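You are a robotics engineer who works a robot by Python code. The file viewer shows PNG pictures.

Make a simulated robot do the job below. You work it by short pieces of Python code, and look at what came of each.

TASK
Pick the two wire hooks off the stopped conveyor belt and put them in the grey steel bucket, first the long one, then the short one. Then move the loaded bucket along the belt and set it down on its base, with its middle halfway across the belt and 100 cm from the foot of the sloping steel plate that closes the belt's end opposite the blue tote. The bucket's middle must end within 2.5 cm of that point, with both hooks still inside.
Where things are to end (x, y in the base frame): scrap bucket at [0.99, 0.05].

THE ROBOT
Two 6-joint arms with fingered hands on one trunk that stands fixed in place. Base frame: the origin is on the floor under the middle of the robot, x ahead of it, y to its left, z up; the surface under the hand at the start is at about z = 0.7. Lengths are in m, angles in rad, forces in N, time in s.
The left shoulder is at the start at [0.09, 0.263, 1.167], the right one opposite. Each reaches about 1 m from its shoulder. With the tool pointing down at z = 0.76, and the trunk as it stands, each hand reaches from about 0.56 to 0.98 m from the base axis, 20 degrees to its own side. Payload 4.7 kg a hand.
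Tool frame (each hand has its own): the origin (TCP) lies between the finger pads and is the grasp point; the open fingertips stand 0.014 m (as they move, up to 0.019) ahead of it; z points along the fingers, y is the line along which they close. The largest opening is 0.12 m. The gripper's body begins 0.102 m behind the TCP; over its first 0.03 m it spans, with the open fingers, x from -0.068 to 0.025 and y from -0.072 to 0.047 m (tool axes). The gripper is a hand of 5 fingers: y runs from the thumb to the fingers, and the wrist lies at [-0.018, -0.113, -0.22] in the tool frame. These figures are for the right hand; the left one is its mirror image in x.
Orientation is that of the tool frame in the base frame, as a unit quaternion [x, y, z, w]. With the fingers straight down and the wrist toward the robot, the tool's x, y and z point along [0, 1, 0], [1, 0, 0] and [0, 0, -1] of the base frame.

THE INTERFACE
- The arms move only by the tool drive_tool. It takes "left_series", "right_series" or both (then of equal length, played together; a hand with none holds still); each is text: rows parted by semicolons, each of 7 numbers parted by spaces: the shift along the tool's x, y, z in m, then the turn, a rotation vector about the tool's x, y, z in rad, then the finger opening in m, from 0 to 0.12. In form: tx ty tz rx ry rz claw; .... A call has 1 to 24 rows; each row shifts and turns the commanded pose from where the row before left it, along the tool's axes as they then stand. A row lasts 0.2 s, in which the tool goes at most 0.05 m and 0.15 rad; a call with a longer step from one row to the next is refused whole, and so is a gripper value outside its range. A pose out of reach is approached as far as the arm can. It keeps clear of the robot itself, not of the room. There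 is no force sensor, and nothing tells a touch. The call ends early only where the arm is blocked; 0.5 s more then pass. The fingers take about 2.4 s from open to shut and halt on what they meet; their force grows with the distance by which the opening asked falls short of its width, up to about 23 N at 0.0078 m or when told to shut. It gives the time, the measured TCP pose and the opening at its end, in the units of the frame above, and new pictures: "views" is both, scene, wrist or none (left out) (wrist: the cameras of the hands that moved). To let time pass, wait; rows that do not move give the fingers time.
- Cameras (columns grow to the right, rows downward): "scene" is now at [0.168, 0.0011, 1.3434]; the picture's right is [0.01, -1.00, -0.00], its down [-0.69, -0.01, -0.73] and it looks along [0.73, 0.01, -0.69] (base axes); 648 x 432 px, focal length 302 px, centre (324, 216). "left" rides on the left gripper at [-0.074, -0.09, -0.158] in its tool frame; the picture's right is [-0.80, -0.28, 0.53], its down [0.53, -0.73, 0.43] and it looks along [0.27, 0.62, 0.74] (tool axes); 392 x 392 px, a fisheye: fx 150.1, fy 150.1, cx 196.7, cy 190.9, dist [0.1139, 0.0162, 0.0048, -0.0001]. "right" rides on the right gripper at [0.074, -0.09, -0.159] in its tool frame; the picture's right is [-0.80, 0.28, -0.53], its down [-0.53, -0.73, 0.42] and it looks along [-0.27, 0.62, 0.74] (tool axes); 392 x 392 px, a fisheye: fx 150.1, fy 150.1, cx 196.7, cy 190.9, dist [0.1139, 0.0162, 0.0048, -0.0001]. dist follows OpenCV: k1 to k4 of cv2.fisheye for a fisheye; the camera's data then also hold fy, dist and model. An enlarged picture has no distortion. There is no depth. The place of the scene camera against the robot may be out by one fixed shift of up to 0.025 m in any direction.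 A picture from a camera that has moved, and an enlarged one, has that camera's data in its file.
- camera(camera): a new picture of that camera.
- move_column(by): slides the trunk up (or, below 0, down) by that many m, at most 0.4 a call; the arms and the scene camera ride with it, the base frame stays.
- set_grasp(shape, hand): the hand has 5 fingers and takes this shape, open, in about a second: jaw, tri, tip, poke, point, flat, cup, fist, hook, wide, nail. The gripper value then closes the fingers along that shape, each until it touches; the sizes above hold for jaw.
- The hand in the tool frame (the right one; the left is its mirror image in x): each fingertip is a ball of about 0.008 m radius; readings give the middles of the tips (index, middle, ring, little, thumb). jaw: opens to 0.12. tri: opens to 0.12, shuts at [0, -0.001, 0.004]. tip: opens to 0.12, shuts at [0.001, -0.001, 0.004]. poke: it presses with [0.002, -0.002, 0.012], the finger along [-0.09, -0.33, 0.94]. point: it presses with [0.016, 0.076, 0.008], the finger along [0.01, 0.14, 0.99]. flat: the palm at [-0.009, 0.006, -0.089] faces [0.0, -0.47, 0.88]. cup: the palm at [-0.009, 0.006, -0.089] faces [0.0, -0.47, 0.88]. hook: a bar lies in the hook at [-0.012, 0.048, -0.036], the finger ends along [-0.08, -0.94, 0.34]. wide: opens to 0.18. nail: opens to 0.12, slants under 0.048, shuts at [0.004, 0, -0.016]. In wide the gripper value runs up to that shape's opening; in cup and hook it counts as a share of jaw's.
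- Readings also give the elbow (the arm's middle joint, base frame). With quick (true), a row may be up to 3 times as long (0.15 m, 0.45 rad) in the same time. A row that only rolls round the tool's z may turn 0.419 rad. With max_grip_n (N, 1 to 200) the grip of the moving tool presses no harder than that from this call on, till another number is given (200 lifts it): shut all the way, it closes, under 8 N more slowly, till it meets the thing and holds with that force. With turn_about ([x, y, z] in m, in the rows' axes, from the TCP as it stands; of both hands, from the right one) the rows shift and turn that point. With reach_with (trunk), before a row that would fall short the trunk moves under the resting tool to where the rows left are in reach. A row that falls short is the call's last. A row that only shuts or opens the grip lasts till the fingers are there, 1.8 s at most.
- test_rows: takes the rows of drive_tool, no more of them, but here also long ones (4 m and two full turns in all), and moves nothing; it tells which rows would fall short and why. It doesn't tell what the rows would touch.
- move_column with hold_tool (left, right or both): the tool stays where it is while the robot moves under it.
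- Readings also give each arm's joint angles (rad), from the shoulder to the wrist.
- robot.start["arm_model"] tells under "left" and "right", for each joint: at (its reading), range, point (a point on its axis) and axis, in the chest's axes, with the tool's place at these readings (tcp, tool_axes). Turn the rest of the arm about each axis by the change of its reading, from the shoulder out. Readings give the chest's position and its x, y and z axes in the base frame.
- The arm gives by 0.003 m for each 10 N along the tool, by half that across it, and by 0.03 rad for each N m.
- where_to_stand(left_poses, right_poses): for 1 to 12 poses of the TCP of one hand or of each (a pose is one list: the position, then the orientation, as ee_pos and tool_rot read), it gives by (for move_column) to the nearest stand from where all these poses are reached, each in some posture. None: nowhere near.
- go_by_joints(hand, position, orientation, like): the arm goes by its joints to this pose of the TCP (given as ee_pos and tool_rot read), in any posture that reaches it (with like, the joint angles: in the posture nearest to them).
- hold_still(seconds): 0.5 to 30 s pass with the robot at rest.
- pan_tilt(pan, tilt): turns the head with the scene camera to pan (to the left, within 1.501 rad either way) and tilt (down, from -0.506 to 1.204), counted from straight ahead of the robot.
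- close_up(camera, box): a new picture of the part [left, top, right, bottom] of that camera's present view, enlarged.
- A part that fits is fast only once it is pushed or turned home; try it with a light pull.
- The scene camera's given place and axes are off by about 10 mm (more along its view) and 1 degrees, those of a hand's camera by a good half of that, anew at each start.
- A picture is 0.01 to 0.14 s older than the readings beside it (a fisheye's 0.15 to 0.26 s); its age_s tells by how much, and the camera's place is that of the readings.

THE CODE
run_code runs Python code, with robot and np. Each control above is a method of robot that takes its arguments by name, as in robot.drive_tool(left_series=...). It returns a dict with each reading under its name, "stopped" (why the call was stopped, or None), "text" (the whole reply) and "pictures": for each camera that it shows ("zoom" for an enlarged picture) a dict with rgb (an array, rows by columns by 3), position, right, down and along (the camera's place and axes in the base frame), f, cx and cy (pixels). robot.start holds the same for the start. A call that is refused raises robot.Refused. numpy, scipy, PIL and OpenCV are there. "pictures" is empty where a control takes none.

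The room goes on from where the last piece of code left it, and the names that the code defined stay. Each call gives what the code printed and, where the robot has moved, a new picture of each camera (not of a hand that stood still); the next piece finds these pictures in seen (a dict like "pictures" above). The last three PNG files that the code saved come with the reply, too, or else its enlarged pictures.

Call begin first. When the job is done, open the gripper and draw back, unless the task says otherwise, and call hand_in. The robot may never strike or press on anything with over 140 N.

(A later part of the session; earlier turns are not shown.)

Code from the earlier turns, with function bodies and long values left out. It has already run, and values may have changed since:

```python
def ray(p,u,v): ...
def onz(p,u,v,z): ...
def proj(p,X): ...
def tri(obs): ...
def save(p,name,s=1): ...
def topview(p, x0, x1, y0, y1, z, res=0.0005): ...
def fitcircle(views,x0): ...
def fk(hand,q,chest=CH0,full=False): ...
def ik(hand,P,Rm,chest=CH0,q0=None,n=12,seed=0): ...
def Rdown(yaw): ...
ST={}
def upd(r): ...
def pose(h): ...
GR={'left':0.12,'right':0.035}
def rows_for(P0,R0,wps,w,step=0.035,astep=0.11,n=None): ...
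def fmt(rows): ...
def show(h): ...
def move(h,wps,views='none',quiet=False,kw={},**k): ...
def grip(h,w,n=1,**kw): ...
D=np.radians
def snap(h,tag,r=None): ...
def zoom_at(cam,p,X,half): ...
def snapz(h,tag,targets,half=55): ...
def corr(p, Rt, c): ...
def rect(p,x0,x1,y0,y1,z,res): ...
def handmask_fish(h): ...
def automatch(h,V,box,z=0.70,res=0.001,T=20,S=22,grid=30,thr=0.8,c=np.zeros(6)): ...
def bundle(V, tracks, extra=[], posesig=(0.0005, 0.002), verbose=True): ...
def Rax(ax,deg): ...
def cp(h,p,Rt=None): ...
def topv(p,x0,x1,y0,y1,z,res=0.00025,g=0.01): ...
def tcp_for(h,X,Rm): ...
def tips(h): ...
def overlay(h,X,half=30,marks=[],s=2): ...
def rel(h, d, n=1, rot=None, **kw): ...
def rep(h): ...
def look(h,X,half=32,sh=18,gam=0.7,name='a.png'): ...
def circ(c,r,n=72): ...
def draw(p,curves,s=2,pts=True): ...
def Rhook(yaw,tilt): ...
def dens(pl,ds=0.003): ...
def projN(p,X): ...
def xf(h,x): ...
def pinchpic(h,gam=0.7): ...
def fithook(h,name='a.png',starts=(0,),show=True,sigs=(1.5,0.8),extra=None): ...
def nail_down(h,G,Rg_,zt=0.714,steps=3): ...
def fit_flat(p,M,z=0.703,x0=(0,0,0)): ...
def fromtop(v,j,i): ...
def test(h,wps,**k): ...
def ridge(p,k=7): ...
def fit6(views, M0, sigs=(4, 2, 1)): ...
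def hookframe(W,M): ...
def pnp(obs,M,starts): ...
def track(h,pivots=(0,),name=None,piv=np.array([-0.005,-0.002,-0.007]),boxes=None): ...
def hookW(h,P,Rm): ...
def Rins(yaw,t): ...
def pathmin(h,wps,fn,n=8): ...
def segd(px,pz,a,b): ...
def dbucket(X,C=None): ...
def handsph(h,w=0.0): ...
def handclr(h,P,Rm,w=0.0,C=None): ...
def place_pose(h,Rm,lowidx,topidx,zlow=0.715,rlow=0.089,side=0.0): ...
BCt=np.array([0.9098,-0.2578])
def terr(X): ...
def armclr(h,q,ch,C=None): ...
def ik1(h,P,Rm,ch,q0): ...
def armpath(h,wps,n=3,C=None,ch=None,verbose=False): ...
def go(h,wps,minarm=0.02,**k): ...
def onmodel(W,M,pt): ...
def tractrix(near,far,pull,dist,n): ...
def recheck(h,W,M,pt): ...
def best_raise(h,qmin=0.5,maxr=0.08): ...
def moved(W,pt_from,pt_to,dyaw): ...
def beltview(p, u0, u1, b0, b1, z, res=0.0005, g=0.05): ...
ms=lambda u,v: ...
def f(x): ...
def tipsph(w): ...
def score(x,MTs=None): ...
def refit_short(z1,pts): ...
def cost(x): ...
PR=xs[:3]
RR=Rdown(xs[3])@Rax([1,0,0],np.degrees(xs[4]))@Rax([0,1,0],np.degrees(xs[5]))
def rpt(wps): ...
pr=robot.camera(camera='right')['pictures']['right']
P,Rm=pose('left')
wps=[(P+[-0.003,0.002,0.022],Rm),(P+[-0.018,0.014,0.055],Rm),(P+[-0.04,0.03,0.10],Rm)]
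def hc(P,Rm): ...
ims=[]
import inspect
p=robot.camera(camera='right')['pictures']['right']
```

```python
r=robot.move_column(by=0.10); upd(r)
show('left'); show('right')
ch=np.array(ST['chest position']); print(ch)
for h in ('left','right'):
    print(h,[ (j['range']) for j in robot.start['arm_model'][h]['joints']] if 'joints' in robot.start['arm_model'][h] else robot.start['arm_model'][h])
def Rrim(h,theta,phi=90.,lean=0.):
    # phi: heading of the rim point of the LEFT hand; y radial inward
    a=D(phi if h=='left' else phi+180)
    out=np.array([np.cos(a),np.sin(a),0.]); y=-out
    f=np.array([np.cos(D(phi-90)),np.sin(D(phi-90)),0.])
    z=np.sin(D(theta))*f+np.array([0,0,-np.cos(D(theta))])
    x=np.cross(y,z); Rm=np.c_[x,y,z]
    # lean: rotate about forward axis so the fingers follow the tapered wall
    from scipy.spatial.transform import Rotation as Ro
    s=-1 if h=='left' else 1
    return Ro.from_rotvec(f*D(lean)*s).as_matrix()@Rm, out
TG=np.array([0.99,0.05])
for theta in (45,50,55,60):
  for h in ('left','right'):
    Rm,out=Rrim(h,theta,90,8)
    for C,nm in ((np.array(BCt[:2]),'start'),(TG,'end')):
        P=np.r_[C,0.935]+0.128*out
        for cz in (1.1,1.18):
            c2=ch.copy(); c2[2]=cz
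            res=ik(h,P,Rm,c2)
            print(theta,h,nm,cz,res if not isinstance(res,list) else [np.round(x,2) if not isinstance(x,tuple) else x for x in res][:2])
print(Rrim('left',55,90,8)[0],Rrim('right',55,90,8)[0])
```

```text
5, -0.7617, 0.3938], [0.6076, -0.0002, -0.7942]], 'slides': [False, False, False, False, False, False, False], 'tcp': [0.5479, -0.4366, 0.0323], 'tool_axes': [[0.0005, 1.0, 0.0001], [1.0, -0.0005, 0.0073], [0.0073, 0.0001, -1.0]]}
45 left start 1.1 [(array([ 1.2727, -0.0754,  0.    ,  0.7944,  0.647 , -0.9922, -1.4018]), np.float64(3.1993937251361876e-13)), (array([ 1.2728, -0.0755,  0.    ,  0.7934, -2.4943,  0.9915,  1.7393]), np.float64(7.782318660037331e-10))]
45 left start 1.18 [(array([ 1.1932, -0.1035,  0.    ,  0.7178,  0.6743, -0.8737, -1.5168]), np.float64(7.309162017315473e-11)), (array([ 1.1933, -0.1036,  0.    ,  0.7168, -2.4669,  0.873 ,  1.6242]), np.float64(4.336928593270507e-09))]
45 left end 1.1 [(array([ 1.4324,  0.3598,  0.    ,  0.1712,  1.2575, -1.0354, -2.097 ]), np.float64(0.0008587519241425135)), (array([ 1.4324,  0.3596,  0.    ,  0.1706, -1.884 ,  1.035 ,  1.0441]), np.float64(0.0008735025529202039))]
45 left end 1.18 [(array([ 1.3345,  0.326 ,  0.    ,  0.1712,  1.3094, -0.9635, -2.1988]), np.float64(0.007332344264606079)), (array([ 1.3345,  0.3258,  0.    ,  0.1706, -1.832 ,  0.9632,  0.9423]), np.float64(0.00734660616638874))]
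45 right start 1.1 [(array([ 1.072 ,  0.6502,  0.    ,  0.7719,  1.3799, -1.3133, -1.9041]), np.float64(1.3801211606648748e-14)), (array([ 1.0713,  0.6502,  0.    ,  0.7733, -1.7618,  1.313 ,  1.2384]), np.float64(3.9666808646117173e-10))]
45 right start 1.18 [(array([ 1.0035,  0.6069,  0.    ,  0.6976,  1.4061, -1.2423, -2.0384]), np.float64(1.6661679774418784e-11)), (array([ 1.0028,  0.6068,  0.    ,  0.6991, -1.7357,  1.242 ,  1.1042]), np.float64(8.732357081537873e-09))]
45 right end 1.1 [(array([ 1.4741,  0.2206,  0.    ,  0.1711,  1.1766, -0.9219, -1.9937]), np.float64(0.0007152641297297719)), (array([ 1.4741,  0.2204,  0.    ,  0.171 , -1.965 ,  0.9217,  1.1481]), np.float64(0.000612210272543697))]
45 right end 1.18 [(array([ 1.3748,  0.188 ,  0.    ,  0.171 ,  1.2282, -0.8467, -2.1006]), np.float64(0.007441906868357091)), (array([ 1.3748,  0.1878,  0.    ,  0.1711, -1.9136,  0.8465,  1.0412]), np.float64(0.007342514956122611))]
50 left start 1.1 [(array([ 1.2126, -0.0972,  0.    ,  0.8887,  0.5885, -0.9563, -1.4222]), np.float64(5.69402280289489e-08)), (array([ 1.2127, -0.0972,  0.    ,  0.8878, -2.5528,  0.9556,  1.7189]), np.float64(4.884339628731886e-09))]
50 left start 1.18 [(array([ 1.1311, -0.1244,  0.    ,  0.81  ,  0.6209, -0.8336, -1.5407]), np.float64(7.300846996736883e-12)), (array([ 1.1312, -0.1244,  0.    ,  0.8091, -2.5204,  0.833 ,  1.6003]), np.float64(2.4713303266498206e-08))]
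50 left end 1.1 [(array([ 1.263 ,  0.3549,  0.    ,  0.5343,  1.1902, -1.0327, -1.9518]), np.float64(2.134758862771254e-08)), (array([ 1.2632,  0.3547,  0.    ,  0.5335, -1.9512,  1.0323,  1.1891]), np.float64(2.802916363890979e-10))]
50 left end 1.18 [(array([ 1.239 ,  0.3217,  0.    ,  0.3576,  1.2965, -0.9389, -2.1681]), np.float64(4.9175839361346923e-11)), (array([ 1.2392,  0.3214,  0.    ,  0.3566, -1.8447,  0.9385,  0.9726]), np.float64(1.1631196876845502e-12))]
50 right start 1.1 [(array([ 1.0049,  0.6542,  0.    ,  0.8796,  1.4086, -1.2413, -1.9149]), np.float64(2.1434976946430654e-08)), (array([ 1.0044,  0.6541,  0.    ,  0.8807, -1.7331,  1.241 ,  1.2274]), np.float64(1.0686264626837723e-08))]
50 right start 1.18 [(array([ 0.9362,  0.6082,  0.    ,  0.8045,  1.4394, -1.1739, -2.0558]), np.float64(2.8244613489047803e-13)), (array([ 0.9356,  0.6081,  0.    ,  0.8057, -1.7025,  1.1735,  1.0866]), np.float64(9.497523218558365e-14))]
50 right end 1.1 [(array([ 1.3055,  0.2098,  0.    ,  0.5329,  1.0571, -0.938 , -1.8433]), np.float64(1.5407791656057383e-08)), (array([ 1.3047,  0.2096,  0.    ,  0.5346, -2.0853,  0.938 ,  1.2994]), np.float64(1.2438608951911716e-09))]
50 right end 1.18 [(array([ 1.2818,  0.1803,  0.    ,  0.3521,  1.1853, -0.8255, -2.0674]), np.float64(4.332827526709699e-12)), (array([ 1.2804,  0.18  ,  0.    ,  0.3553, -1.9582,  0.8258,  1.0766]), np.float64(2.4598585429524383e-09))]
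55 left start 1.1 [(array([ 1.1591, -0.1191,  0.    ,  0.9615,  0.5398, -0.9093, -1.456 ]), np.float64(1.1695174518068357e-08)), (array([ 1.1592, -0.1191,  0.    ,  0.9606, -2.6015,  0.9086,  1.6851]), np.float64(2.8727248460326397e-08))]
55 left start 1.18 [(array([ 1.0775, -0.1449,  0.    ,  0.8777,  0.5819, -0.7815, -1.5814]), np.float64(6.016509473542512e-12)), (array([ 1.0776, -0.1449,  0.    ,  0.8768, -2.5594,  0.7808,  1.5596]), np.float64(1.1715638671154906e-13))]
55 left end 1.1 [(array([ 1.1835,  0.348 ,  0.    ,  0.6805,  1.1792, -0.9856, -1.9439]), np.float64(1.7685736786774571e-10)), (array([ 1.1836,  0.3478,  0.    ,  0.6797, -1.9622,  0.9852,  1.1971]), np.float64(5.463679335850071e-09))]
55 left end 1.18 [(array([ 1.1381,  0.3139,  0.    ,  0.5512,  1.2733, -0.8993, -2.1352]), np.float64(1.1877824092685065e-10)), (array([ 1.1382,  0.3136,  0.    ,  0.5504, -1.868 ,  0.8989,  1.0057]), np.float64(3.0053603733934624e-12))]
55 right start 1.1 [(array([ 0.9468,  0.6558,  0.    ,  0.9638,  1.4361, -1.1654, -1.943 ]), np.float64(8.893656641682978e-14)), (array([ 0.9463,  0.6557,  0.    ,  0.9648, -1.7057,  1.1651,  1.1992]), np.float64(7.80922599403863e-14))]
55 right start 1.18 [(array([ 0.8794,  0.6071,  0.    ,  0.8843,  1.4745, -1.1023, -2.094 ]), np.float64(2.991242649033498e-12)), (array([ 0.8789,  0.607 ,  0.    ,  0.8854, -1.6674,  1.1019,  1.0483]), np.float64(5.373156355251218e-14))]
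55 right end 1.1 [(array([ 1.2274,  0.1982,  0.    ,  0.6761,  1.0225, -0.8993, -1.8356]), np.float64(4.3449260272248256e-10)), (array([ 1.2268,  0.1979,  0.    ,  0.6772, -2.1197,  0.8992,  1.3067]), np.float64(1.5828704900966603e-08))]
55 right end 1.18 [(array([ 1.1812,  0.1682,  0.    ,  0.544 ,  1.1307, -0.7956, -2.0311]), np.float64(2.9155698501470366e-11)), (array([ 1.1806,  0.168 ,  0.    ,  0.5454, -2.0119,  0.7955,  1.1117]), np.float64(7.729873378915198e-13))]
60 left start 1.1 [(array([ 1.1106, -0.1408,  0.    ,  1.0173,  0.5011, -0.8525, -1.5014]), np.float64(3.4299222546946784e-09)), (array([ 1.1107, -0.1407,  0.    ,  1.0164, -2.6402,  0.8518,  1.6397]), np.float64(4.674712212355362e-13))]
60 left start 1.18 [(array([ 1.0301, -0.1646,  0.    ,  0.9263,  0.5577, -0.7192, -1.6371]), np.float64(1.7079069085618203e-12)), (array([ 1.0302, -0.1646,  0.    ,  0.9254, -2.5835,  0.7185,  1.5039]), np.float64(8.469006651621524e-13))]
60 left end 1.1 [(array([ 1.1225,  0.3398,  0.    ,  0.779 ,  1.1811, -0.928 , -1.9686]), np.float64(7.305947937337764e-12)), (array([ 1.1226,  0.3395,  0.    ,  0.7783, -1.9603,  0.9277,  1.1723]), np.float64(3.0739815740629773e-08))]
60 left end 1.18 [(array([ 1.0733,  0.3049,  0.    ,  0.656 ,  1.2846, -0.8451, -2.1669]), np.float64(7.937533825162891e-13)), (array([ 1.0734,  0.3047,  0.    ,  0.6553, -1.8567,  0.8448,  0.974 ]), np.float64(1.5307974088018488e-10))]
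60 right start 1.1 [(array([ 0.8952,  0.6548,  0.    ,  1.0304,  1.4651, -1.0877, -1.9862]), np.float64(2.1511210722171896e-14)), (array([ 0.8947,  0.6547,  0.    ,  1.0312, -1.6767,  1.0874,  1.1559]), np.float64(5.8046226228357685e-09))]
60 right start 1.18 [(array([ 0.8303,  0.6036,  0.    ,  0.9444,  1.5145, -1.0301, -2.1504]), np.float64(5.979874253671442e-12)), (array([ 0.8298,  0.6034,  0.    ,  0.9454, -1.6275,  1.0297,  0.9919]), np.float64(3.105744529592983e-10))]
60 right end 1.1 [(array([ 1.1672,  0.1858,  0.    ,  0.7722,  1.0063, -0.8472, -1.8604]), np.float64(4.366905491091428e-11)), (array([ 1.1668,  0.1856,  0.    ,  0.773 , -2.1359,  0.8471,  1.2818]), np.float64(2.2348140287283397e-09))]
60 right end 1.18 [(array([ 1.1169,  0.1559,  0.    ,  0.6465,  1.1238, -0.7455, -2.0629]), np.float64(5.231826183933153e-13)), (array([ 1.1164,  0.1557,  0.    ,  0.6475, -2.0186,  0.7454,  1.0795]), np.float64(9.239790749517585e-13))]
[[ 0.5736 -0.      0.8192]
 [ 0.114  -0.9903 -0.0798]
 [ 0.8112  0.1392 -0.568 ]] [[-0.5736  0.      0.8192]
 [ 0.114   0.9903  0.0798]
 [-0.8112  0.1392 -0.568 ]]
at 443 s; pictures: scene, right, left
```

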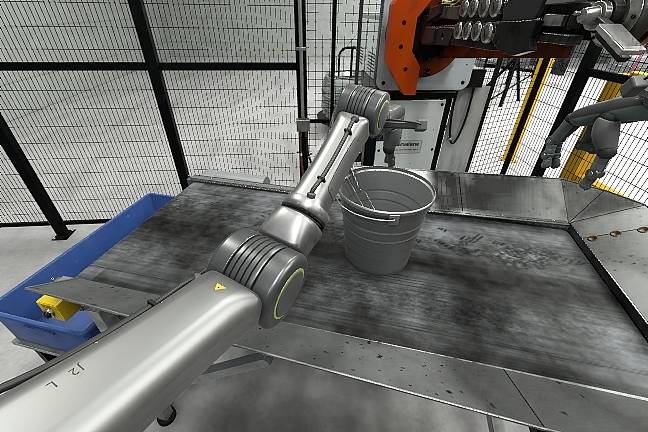

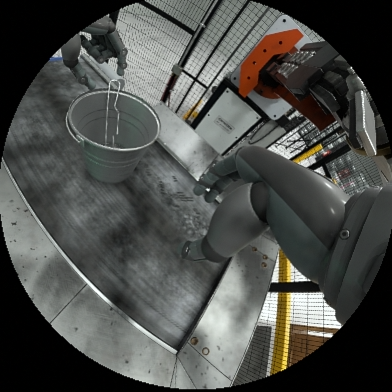

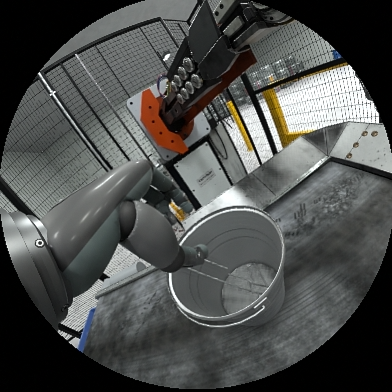

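```python
for h in ('left','right'):
    print(h,robot.start['arm_model'][h]['range'])
ch=np.array(ST['chest position']); print(ch, pose('left')[0], pose('right')[0])
RL,outL=Rrim('left',52,90,8); RRr,outR=Rrim('right',52,90,8)
wl=[(np.array([0.80,-0.05,1.10]),pose('left')[1]),(np.array([0.80,0.10,1.08]),RL)]
print(test('left',wl))
print(armpath('left',wl))
from scipy.spatial.transform import Rotation as Ro
for P,yaw in (((0.90,-0.38,1.12),0),((0.93,-0.36,1.10),0),((0.90,-0.33,1.10),30),((0.88,-0.33,1.10),45)):
    Rm=Rdown(D(yaw)); P=np.array(P)
    print(P,yaw,'cam',P+Rm@np.array([0.074,-0.09,-0.159]),[(np.round(q,2),round(e,4)) for q,e in ik('right',P,Rm,ch)][:1], test('right',[(P,Rm)]))
```

```text
left [[-1.15192, 2.96706], [-0.40143, 2.56563], [0.0, 0.0], [0.03491, 2.51327], [-2.86234, 2.86234], [-2.00713, 2.00713], [-3.00197, 3.00197]]
right [[-1.15192, 2.96706], [-0.40143, 2.56563], [0.0, 0.0], [0.03491, 2.51327], [-2.86234, 2.86234], [-2.00713, 2.00713], [-3.00197, 3.00197]]
[ 0.0057 -0.0047  1.1836] [ 0.8475 -0.2465  1.0917] [ 0.6607 -0.5412  1.1183]
True
(np.float64(0.104), np.float64(0.273))
[ 0.9  -0.38  1.12] 0 cam [ 0.81  -0.306  1.279] [(array([ 1.35,  0.55,  0.  ,  0.8 ,  0.43, -1.54, -0.  ]), np.float64(0.0))] True
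[ 0.93 -0.36  1.1 ] 0 cam [ 0.84  -0.286  1.259] [(array([ 1.43,  0.5 ,  0.  ,  0.56,  0.39, -1.39, -0.04]), np.float64(0.0))] True
[ 0.9  -0.33  1.1 ] 30 cam [ 0.7851 -0.3109  1.259 ] [(array([ 1.41,  0.53,  0.  ,  0.58,  0.71, -1.49, -0.52]), np.float64(0.0))] True
[ 0.88 -0.33  1.1 ] 45 cam [ 0.764  -0.3413  1.259 ] [(array([ 1.44,  0.56,  0.  ,  0.5 ,  0.85, -1.56, -0.8 ]), np.float64(0.0))] True
at 443 s; pictures: scene
```

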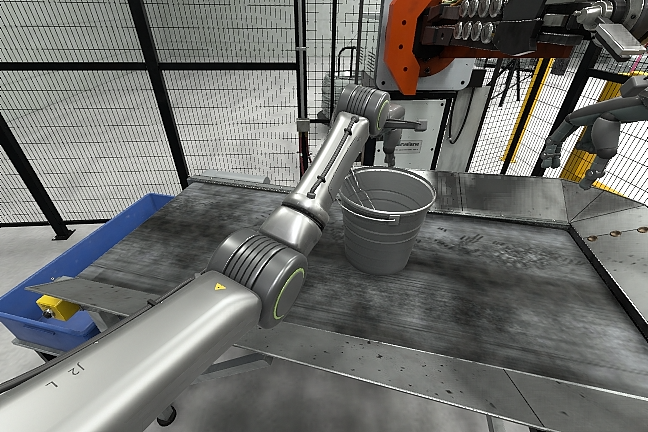

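```python
go('left',wl)
r=robot.pan_tilt(pan=-0.5,tilt=0.1); upd(r); SM=r['pictures']['scene']; save(SM,'s.png',2)
PRm=cp('right',robot.camera(camera='right')['pictures']['right']); save(PRm,'r.png',2)
PLm=cp('left',robot.camera(camera='left')['pictures']['left']); save(PLm,'l.png',2)
```

```text
left P [0.7995 0.1009 1.0798] y [ 0.0005 -0.9895  0.1446] z [ 0.788  -0.0886 -0.6092] w 0.0529 q [0.901, 0.251, 0.0, 1.723, 0.822, -1.419, -1.211] chest z 1.1838 t 447.0
  err [-0.0005  0.0009 -0.0002] [-0.0055  0.0001  0.0005]
at 448 s; pictures: scene, left, s.png, r.png, l.png
```

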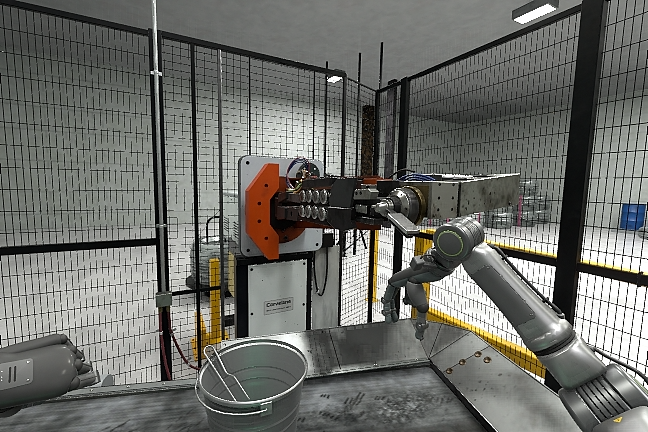

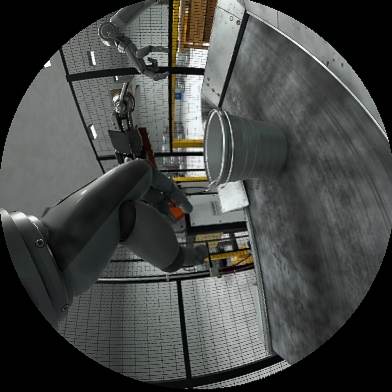

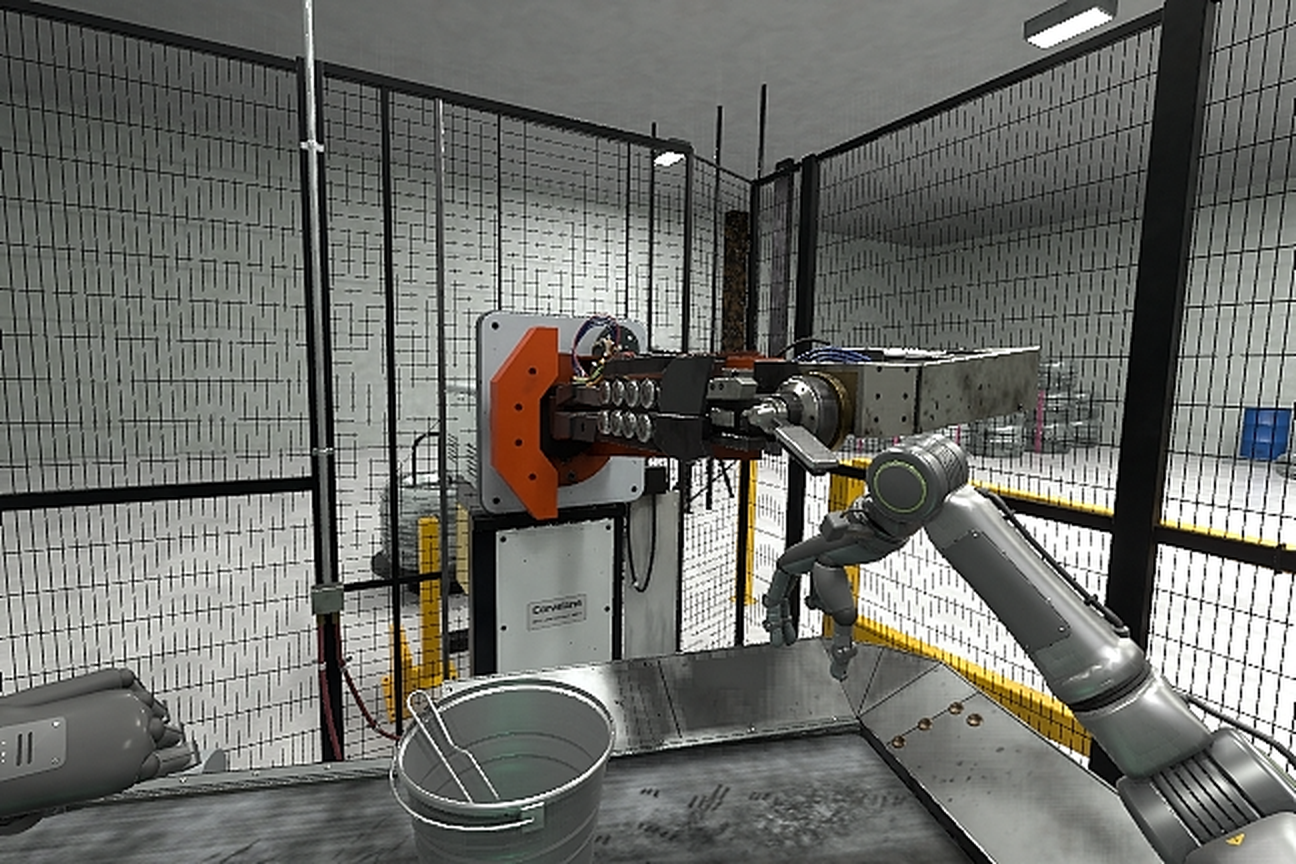

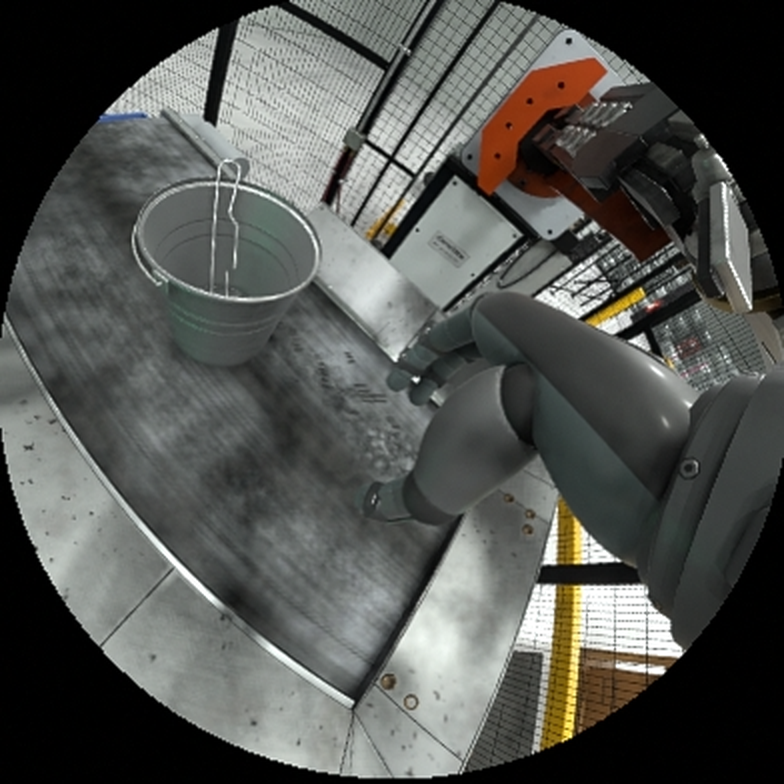

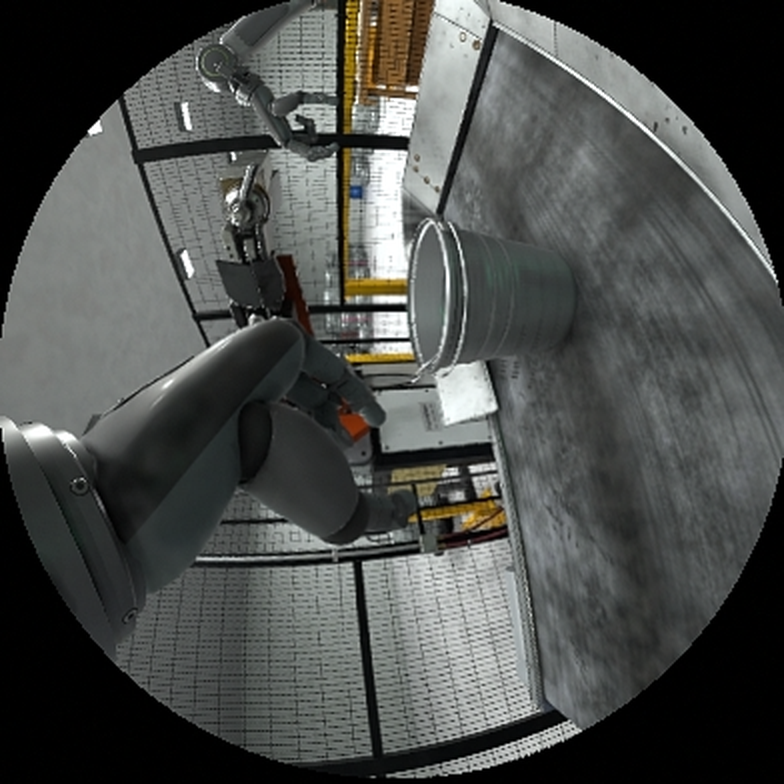

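```python
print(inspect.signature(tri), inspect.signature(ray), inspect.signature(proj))
def tri2(views):
    A=np.zeros((3,3)); b=np.zeros(3); rs=[]
    for p,uv in views:
        o=np.array(p['position']); d=ray(p,*uv)
        if isinstance(d,tuple): d=d[1]
        d=np.array(d)/np.linalg.norm(d); M=np.eye(3)-np.outer(d,d); A+=M; b+=M@o; rs.append((o,M))
    X=np.linalg.solve(A,b); return X,[round(float(np.linalg.norm(M@(X-o))),4) for o,M in rs]
print('lever tip',tri2([(SM,(822/2,467/2)),(PRm,(745/2,305/2)),(PLm,(250/2,166/2))]))
print('chuck',tri2([(SM,(762/2,416/2)),(PRm,(708/2,165/2)),(PLm,(240/2,212/2))]))
print('black plate low',tri2([(SM,(695/2,460/2)),(PRm,(605/2,190/2)),(PLm,(272/2,260/2))]))
print('black plate low2',tri2([(SM,(665/2,458/2)),(PRm,(580/2,180/2)),(PLm,(272/2,305/2))]))
```

```text
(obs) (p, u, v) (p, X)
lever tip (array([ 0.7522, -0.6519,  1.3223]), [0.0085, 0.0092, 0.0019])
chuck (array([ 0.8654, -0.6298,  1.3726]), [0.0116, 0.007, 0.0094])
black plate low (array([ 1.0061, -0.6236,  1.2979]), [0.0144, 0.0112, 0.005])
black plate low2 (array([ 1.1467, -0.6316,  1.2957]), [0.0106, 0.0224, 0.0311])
at 448 s; pictures: none, as the robot has not moved
```

```python
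R0=Rdown(0)
wr=[(np.array([0.70,-0.40,1.06]),R0),(np.array([0.935,-0.34,1.05]),R0)]
go('right',wr)
r=robot.pan_tilt(pan=-0.1,tilt=0.6); upd(r); S1=r['pictures']['scene']
PT=cp('right',robot.camera(camera='right')['pictures']['right']); print(PT['position'])
uv=proj(PT,np.array([BCt[0],BCt[1],0.80])); print(uv)
z=robot.close_up(camera='right',box=[int(uv[0]-85),int(uv[1]-85),int(uv[0]+85),int(uv[1]+85)])['pictures']['zoom']; ZT=cp('right',z); save(ZT,'z.png',1); print(z['rgb'].shape)
save(PT,'r.png',2)
```

```text
right P [ 0.9342 -0.3406  1.0496] y [ 1.     -0.     -0.0057] z [-0.0057 -0.0057 -1.    ] w 0.0695 q [1.344, 0.461, 0.0, 0.658, 0.365, -1.377, -0.002] chest z 1.1833 t 451.4
  err [-0.0008 -0.0006 -0.0004] [-0.0057  0.0057  0.    ]
[ 0.8384 -0.2684  1.2129]
[116.3996 235.2364]
(392, 392, 3)
at 453 s; pictures: scene, right, z.png, r.png
```

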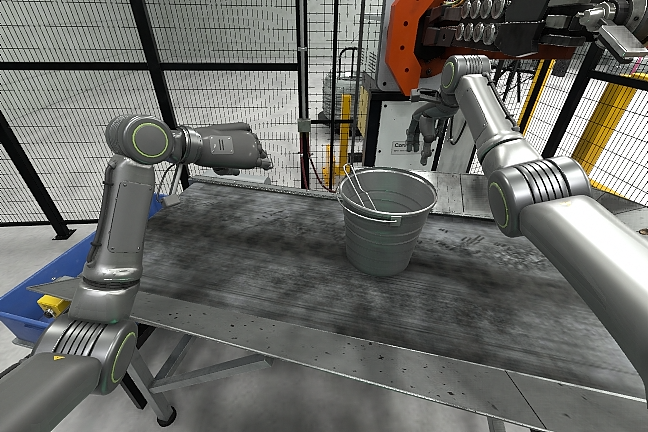

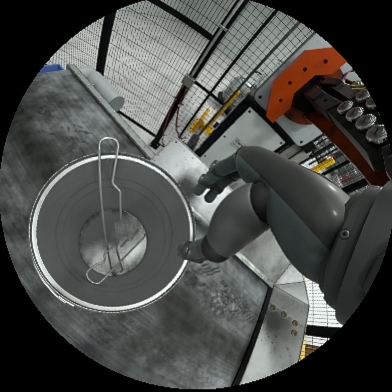

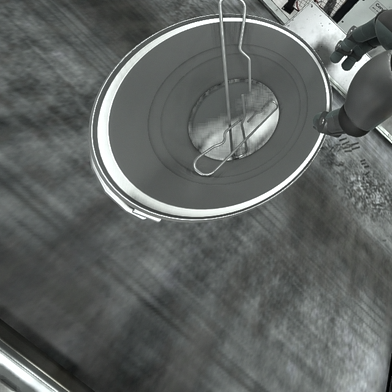

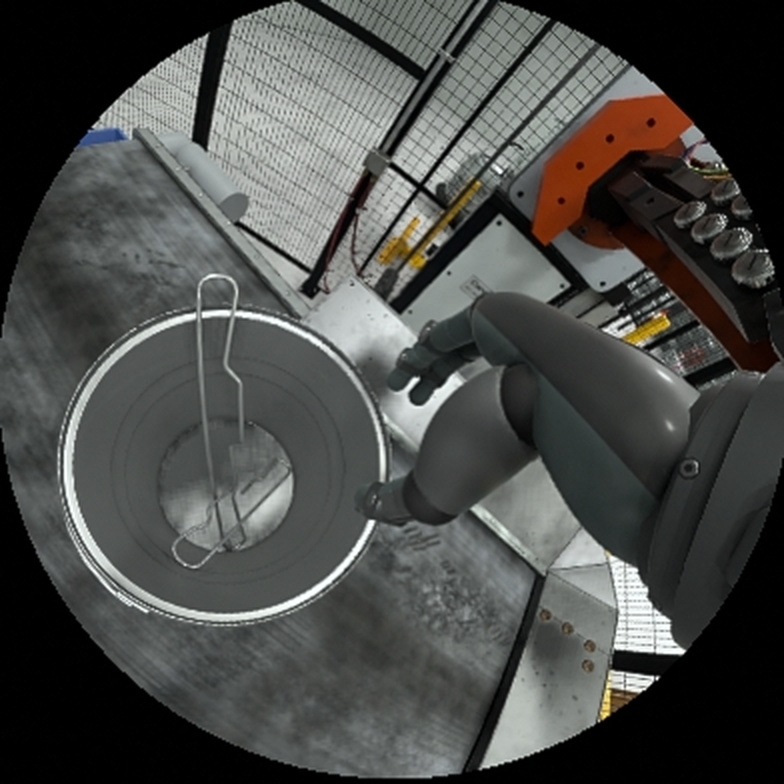

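```python
im=draw(PT,[circ([BCt[0],BCt[1],0.958],0.140),circ([BCt[0],BCt[1],0.947],0.128),circ([BCt[0],BCt[1],0.707],0.100)],3)
save(im,'d.png') if im is not None else None
a=topv(PT,0.72,1.10,-0.45,-0.07,0.955,res=0.0005,g=0.02); save(a,'t.png')
a=topv(PT,0.3,1.6,-1.2,0.6,0.70,res=0.0015,g=0.1); save(a,'t2.png')
```

```text
at 453 s; pictures: d.png, t.png, t2.png
```

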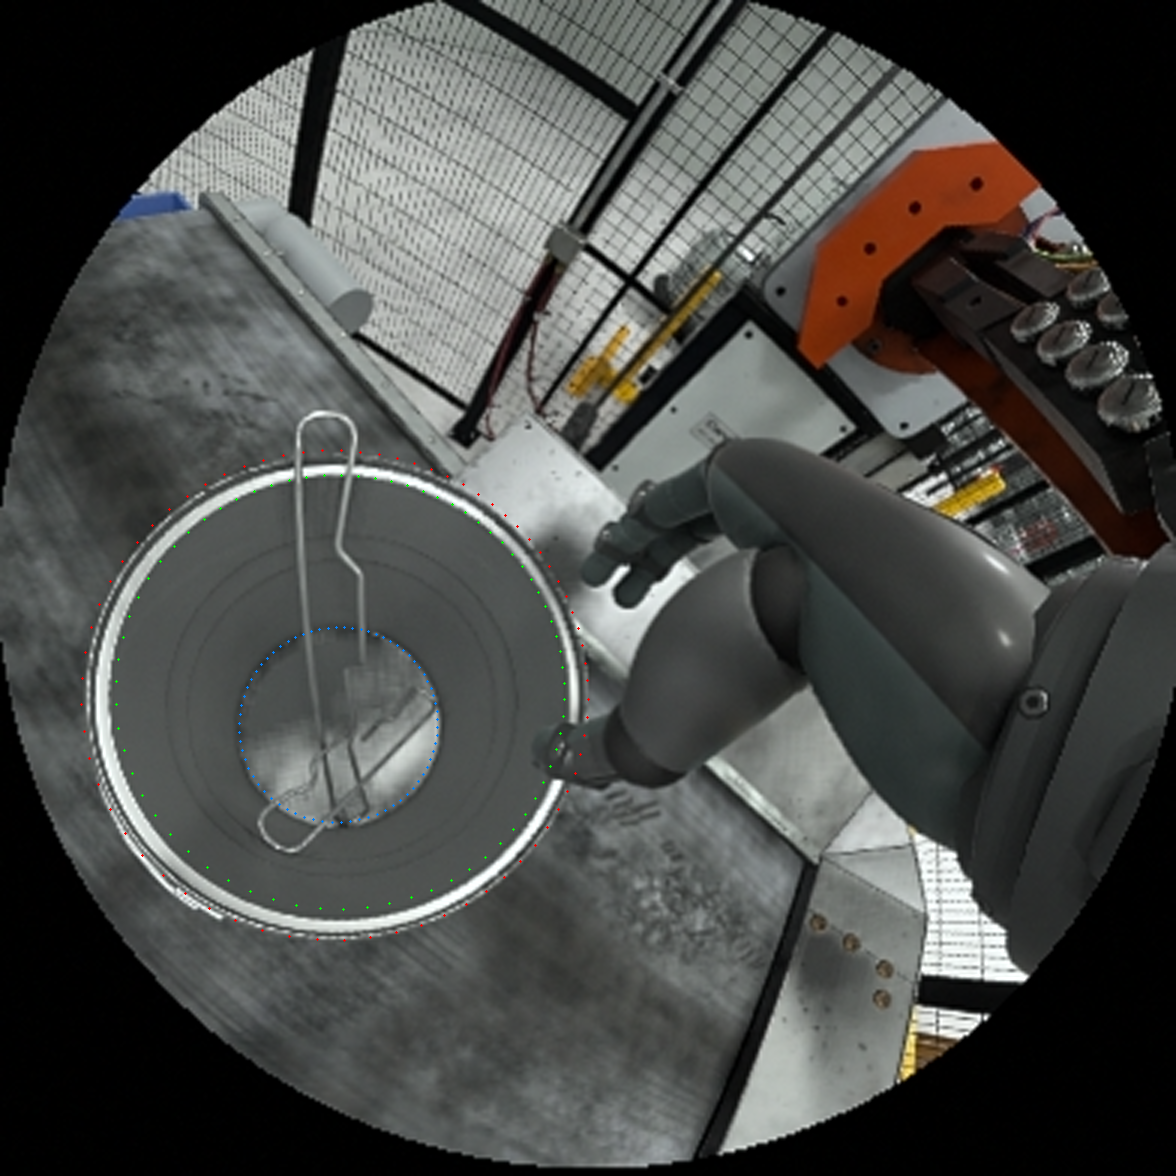

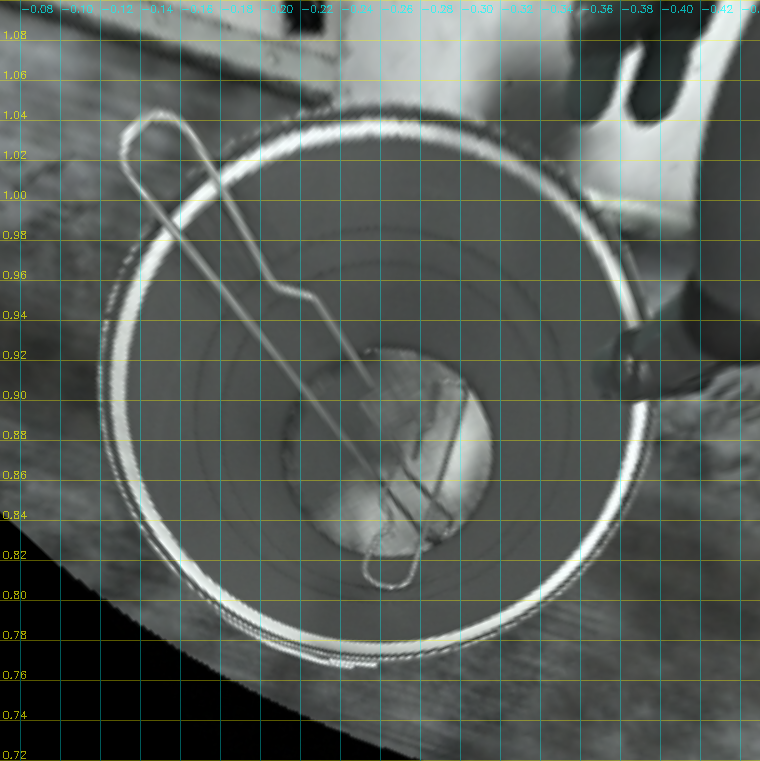

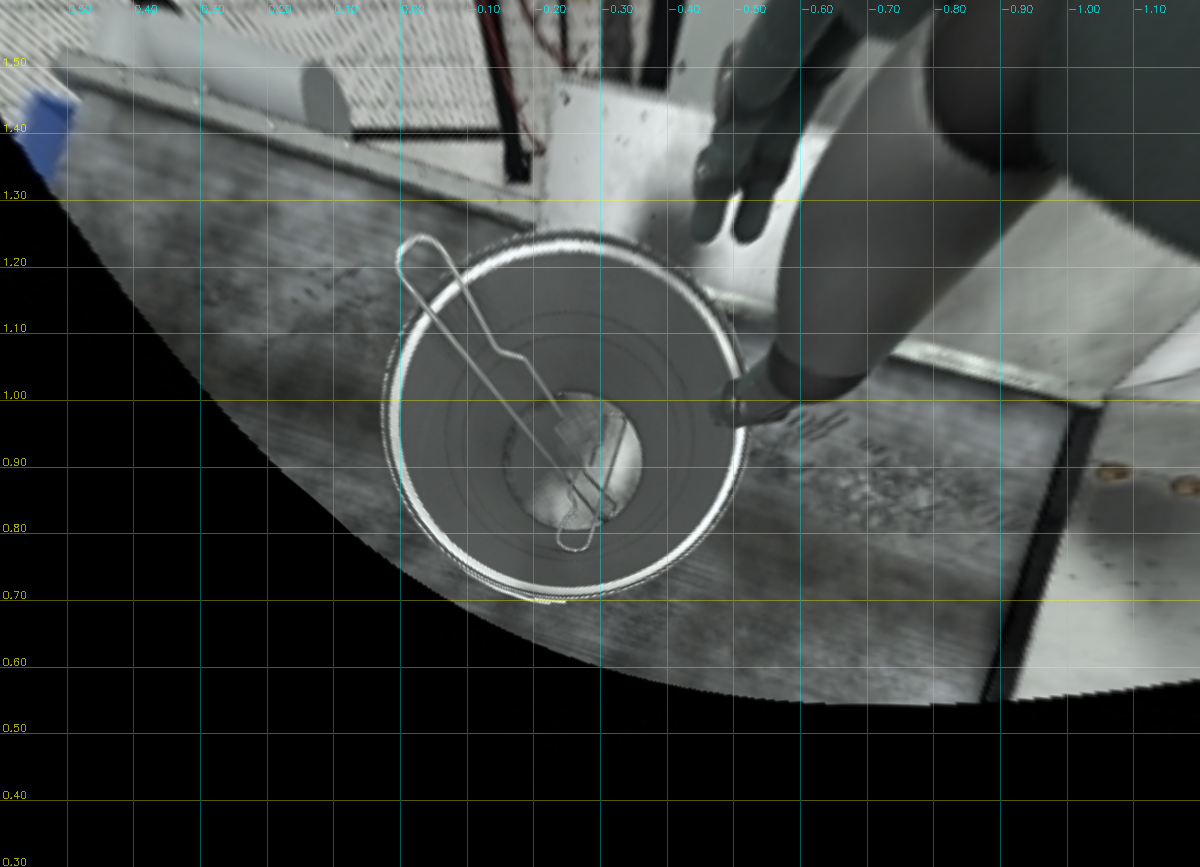

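```python
RL,outL=Rrim('left',52,90,7); RRr,outR=Rrim('right',52,90,7)
C0=np.array(BCt[:2])
GL=np.r_[C0,0.935]+0.128*outL; GRp=np.r_[C0,0.935]+0.128*outR
ch=np.array(ST['chest position'])
for cz in (1.10,1.12,1.14,1.16):
    c2=ch.copy(); c2[2]=cz; o=[]
    for h,P,Rm in (('left',GL,RL),('right',GRp,RRr)):
        for d in (np.zeros(3),np.r_[TG-C0,0.]):
            q=sorted(ik(h,P+d,Rm,c2),key=lambda x:abs(x[0][4]))[0][0]
            o.append((round(q[3],2),np.round(armclr(h,q,c2,C=C0+d[:2]),3)))
    print(cz,o)
wr=[(np.array([0.86,-0.39,1.07]),Rdown(0)),(GRp+np.array([-0.02,-0.0,0.11]),RRr)]
print(test('right',wr),armpath('right',wr))
go('right',wr)
r=robot.set_grasp(shape='tri',hand='left'); upd(r); print(r['left_width'],r['left_fingertips'])
GR['left']=0.07
grip('left',0.07,1,max_grip_n=200); show('left')
```

```text
Traceback (most recent call last):
  File "code98", line 10, in <module>
    o.append((round(q[3],2),np.round(armclr(h,q,c2,C=C0+d[:2]),3)))
                            ~~~~~~~~^^^^^^^^^^^^^^^^^^^^^^^^^^^^^
ValueError: setting an array element with a sequence. The requested array has an inhomogeneous shape after 1 dimensions. The detected shape was (3,) + inhomogeneous part.
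at 453 s; pictures: none, as the robot has not moved
```

```python
for cz in (1.10,1.12,1.14,1.16):
    c2=ch.copy(); c2[2]=cz; o=[]
    for h,P,Rm in (('left',GL,RL),('right',GRp,RRr)):
        for d in (np.zeros(3),np.r_[TG-C0,0.]):
            q=sorted(ik(h,P+d,Rm,c2),key=lambda x:abs(x[0][4]))[0][0]
            a=armclr(h,q,c2,C=C0+d[:2])
            o.append((round(float(q[3]),2),round(float(a[0]),3),round(float(a[1]),3)))
    print(cz,o)
wr=[(np.array([0.86,-0.39,1.07]),Rdown(0)),(GRp+np.array([-0.02,-0.0,0.11]),RRr)]
print(test('right',wr),armpath('right',wr))
go('right',wr)
r=robot.set_grasp(shape='tri',hand='left'); upd(r); print(r['left_width'],r['left_fingertips'])
GR['left']=0.07
grip('left',0.07,1,max_grip_n=200); show('left')
```

```text
1.1 [(0.91, 0.072, 0.145), (0.63, 0.131, 0.145), (0.92, 0.109, 0.145), (0.62, 0.144, 0.145)]
1.12 [(0.9, 0.084, 0.145), (0.61, 0.143, 0.145), (0.91, 0.119, 0.145), (0.6, 0.156, 0.145)]
1.14 [(0.88, 0.096, 0.145), (0.58, 0.155, 0.145), (0.89, 0.13, 0.145), (0.58, 0.17, 0.145)]
1.16 [(0.86, 0.109, 0.145), (0.55, 0.17, 0.145), (0.87, 0.142, 0.145), (0.54, 0.185, 0.145)]
True (np.float64(0.173), np.float64(0.229))
right P [ 0.8892 -0.385   1.0452] y [0.0012 0.9922 0.1249] z [ 0.7886  0.0759 -0.6102] w 0.0695 q [0.941, 0.702, 0.0, 1.087, 1.408, -1.244, -1.798] chest z 1.1833 t 457.2
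  err [-0.0006  0.0008  0.0002] [ 0.0031 -0.0008 -0.0013]
0.1076 [[-0.0102, 0.0671, 0.0042], [0.0105, 0.0596, 0.0049], [0.0294, -0.0084, -0.0664], [0.0435, -0.0095, -0.0741], [0.0002, -0.0683, 0.0016]]
width 0.0696 tips [-0.0101, 0.0428, 0.0049] [-0.0007, -0.0445, 0.0033] None
left P [0.8019 0.1015 1.0798] y [ 0.0015 -0.9891  0.1472] z [ 0.7881 -0.0895 -0.609 ] w 0.0696 q [0.901, 0.251, 0.0, 1.726, 0.82, -1.421, -1.21] chest z 1.183 t 460.3
at 460 s; pictures: scene, right, left
```

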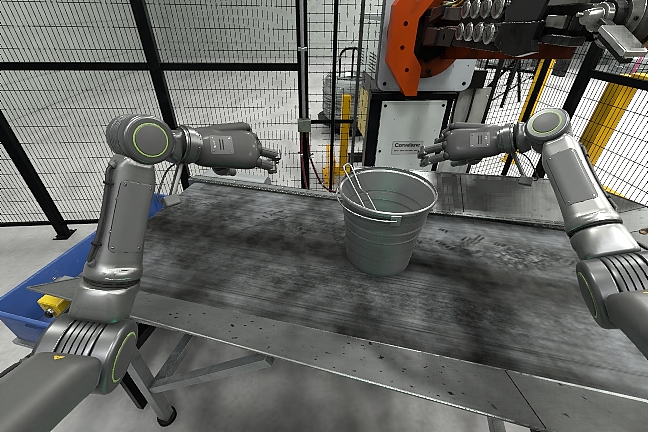

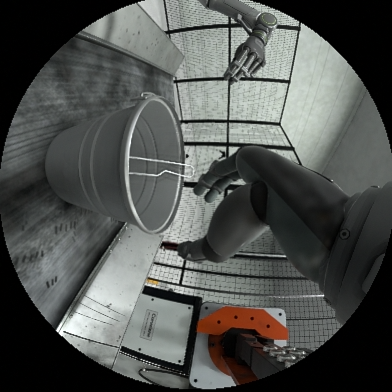

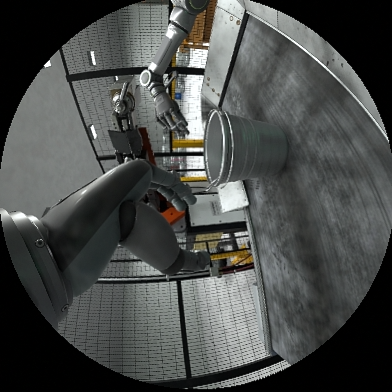

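```python
r=robot.move_column(by=-0.05,hold_tool='both'); upd(r)
go('left',[(GL+np.array([-0.02,0.06,0.08]),RL)])
PA=cp('left',robot.camera(camera='left')['pictures']['left']); print(PA['position'])
Xb=np.r_[C0,0.93]+0.14*outL
uv=proj(PA,Xb); print(uv)
ZA=cp('left',robot.close_up(camera='left',box=[int(uv[0]-50),int(uv[1]-65),int(uv[0]+50),int(uv[1]+35)])['pictures']['zoom']); save(ZA,'za.png',2)
save(PA,'l.png',2)
```

```text
left P [ 0.8892 -0.0687  1.0137] y [ 0.0002 -0.9935  0.1134] z [ 0.7886 -0.0696 -0.611 ] w 0.0696 q [1.133, -0.037, 0.0, 1.197, 0.56, -1.164, -1.36] chest z 1.1376 t 463.5
  err [-0.0006  0.0011 -0.0013] [ 0.0085 -0.0009  0.0003]
[0.7039 0.0273 1.0382]
[232.2107 202.7664]
at 464 s; pictures: scene, left, za.png, l.png
```

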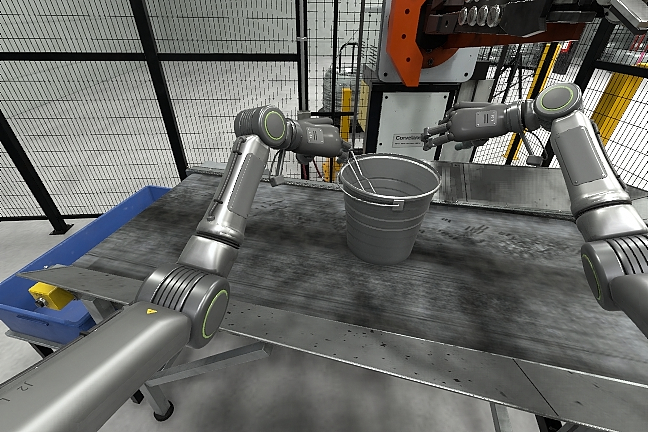

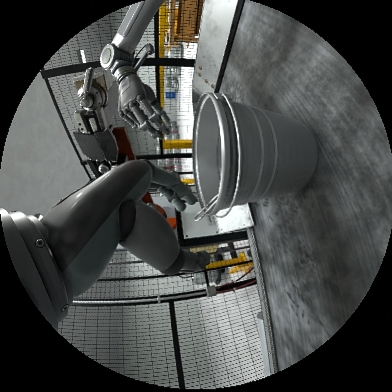

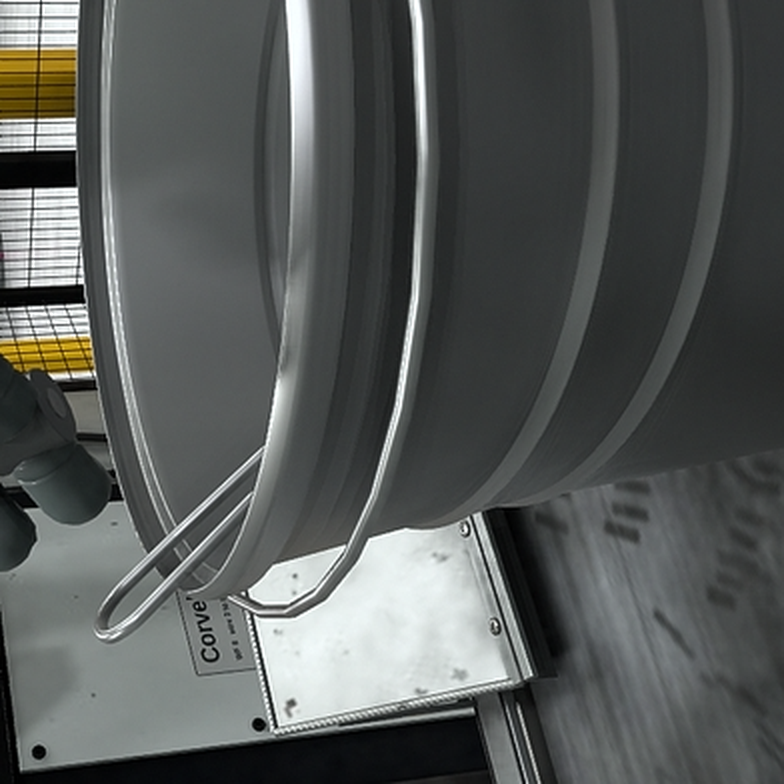

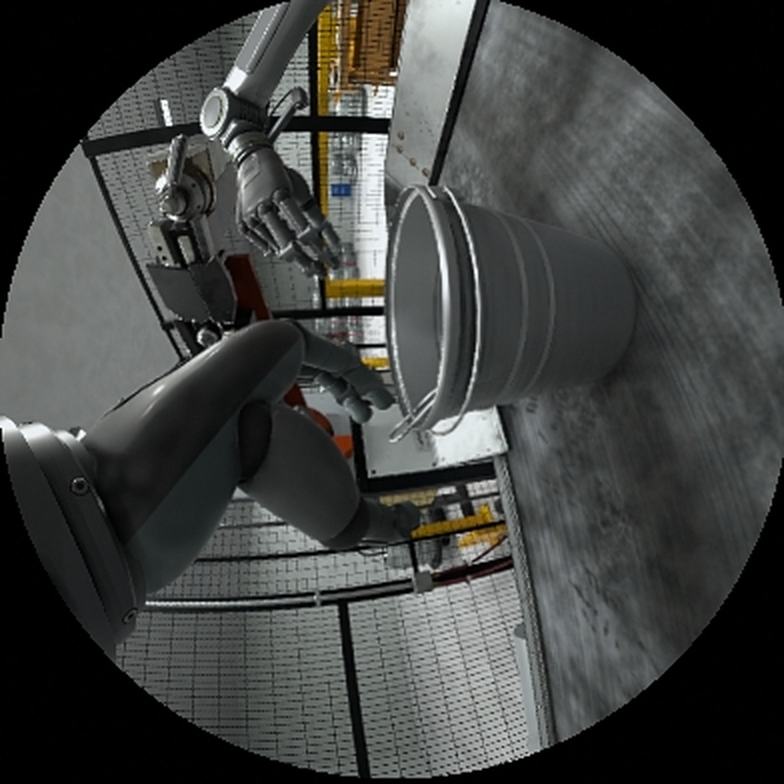

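```python
from scipy.optimize import least_squares
def bail(par,n=400):
    rb,zl,al,psi,rb2=par
    a=np.array([np.cos(psi),np.sin(psi),0]); b=np.array([-np.sin(psi)*np.cos(al),np.cos(psi)*np.cos(al),-np.sin(al)])
    t=np.linspace(0,np.pi,n)[:,None]
    return np.r_[C0,zl]+rb*np.cos(t)*a+rb2*np.sin(t)*b
pz=np.array([(415,20),(425,150),(420,290),(402,410),(380,495),(352,560),(318,598),(285,611),(250,607)])/2
pa=np.array([(452,195),(466,225),(476,275),(477,320),(473,365),(466,402),(453,422)])/2
S2=robot.camera(camera='scene')['pictures']['scene']
def res(par):
    B=bail(par); out=[]
    for p,pts,w in ((ZA,pz,0.3),(PA,pa,1)):
        U=projN(p,B)
        for q in pts: out.append(w*np.min(np.linalg.norm(U-q,axis=1)))
    out.append((par[0]-0.144)/0.003); out.append((par[1]-0.937)/0.005); out.append((par[3]-D(-4.5))/0.03)
    return np.array(out)
s=least_squares(res,[0.145,0.94,0.15,D(-4.5),0.147],diff_step=1e-2); print(s.x,np.round(s.fun,2))
B=bail(s.x); 
for i in range(0,400,33):
    d=B[i,:2]-C0; print(round(np.degrees(np.arctan2(d[1],d[0]))),round(np.linalg.norm(d),4),round(B[i,2],4))
save(draw(ZA,[bail(s.x,60),circ([*C0,0.958],0.138),circ([*C0,0.947],0.140),circ([*C0,0.935],0.128)],2),'a.png')
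save(draw(PLm,[bail(s.x,30),circ([*C0,0.958],0.138,36)],4),'b.png')
```

```text
[ 0.1448  0.9375  0.0548 -0.0587  0.1417] [1.15 0.61 0.24 0.08 0.55 1.08 1.1  0.89 1.03 0.44 0.14 0.83 1.66 1.81 0.56 1.37 0.28 0.1  0.66]
-3 0.1448 0.9375
11 0.1446 0.9355
26 0.144 0.9336
41 0.1432 0.932
56 0.1423 0.9308
71 0.1417 0.93
86 0.1415 0.9297
101 0.1417 0.93
116 0.1423 0.9307
131 0.1431 0.9319
146 0.1439 0.9335
161 0.1446 0.9353
175 0.1448 0.9373
at 464 s; pictures: a.png, b.png
```

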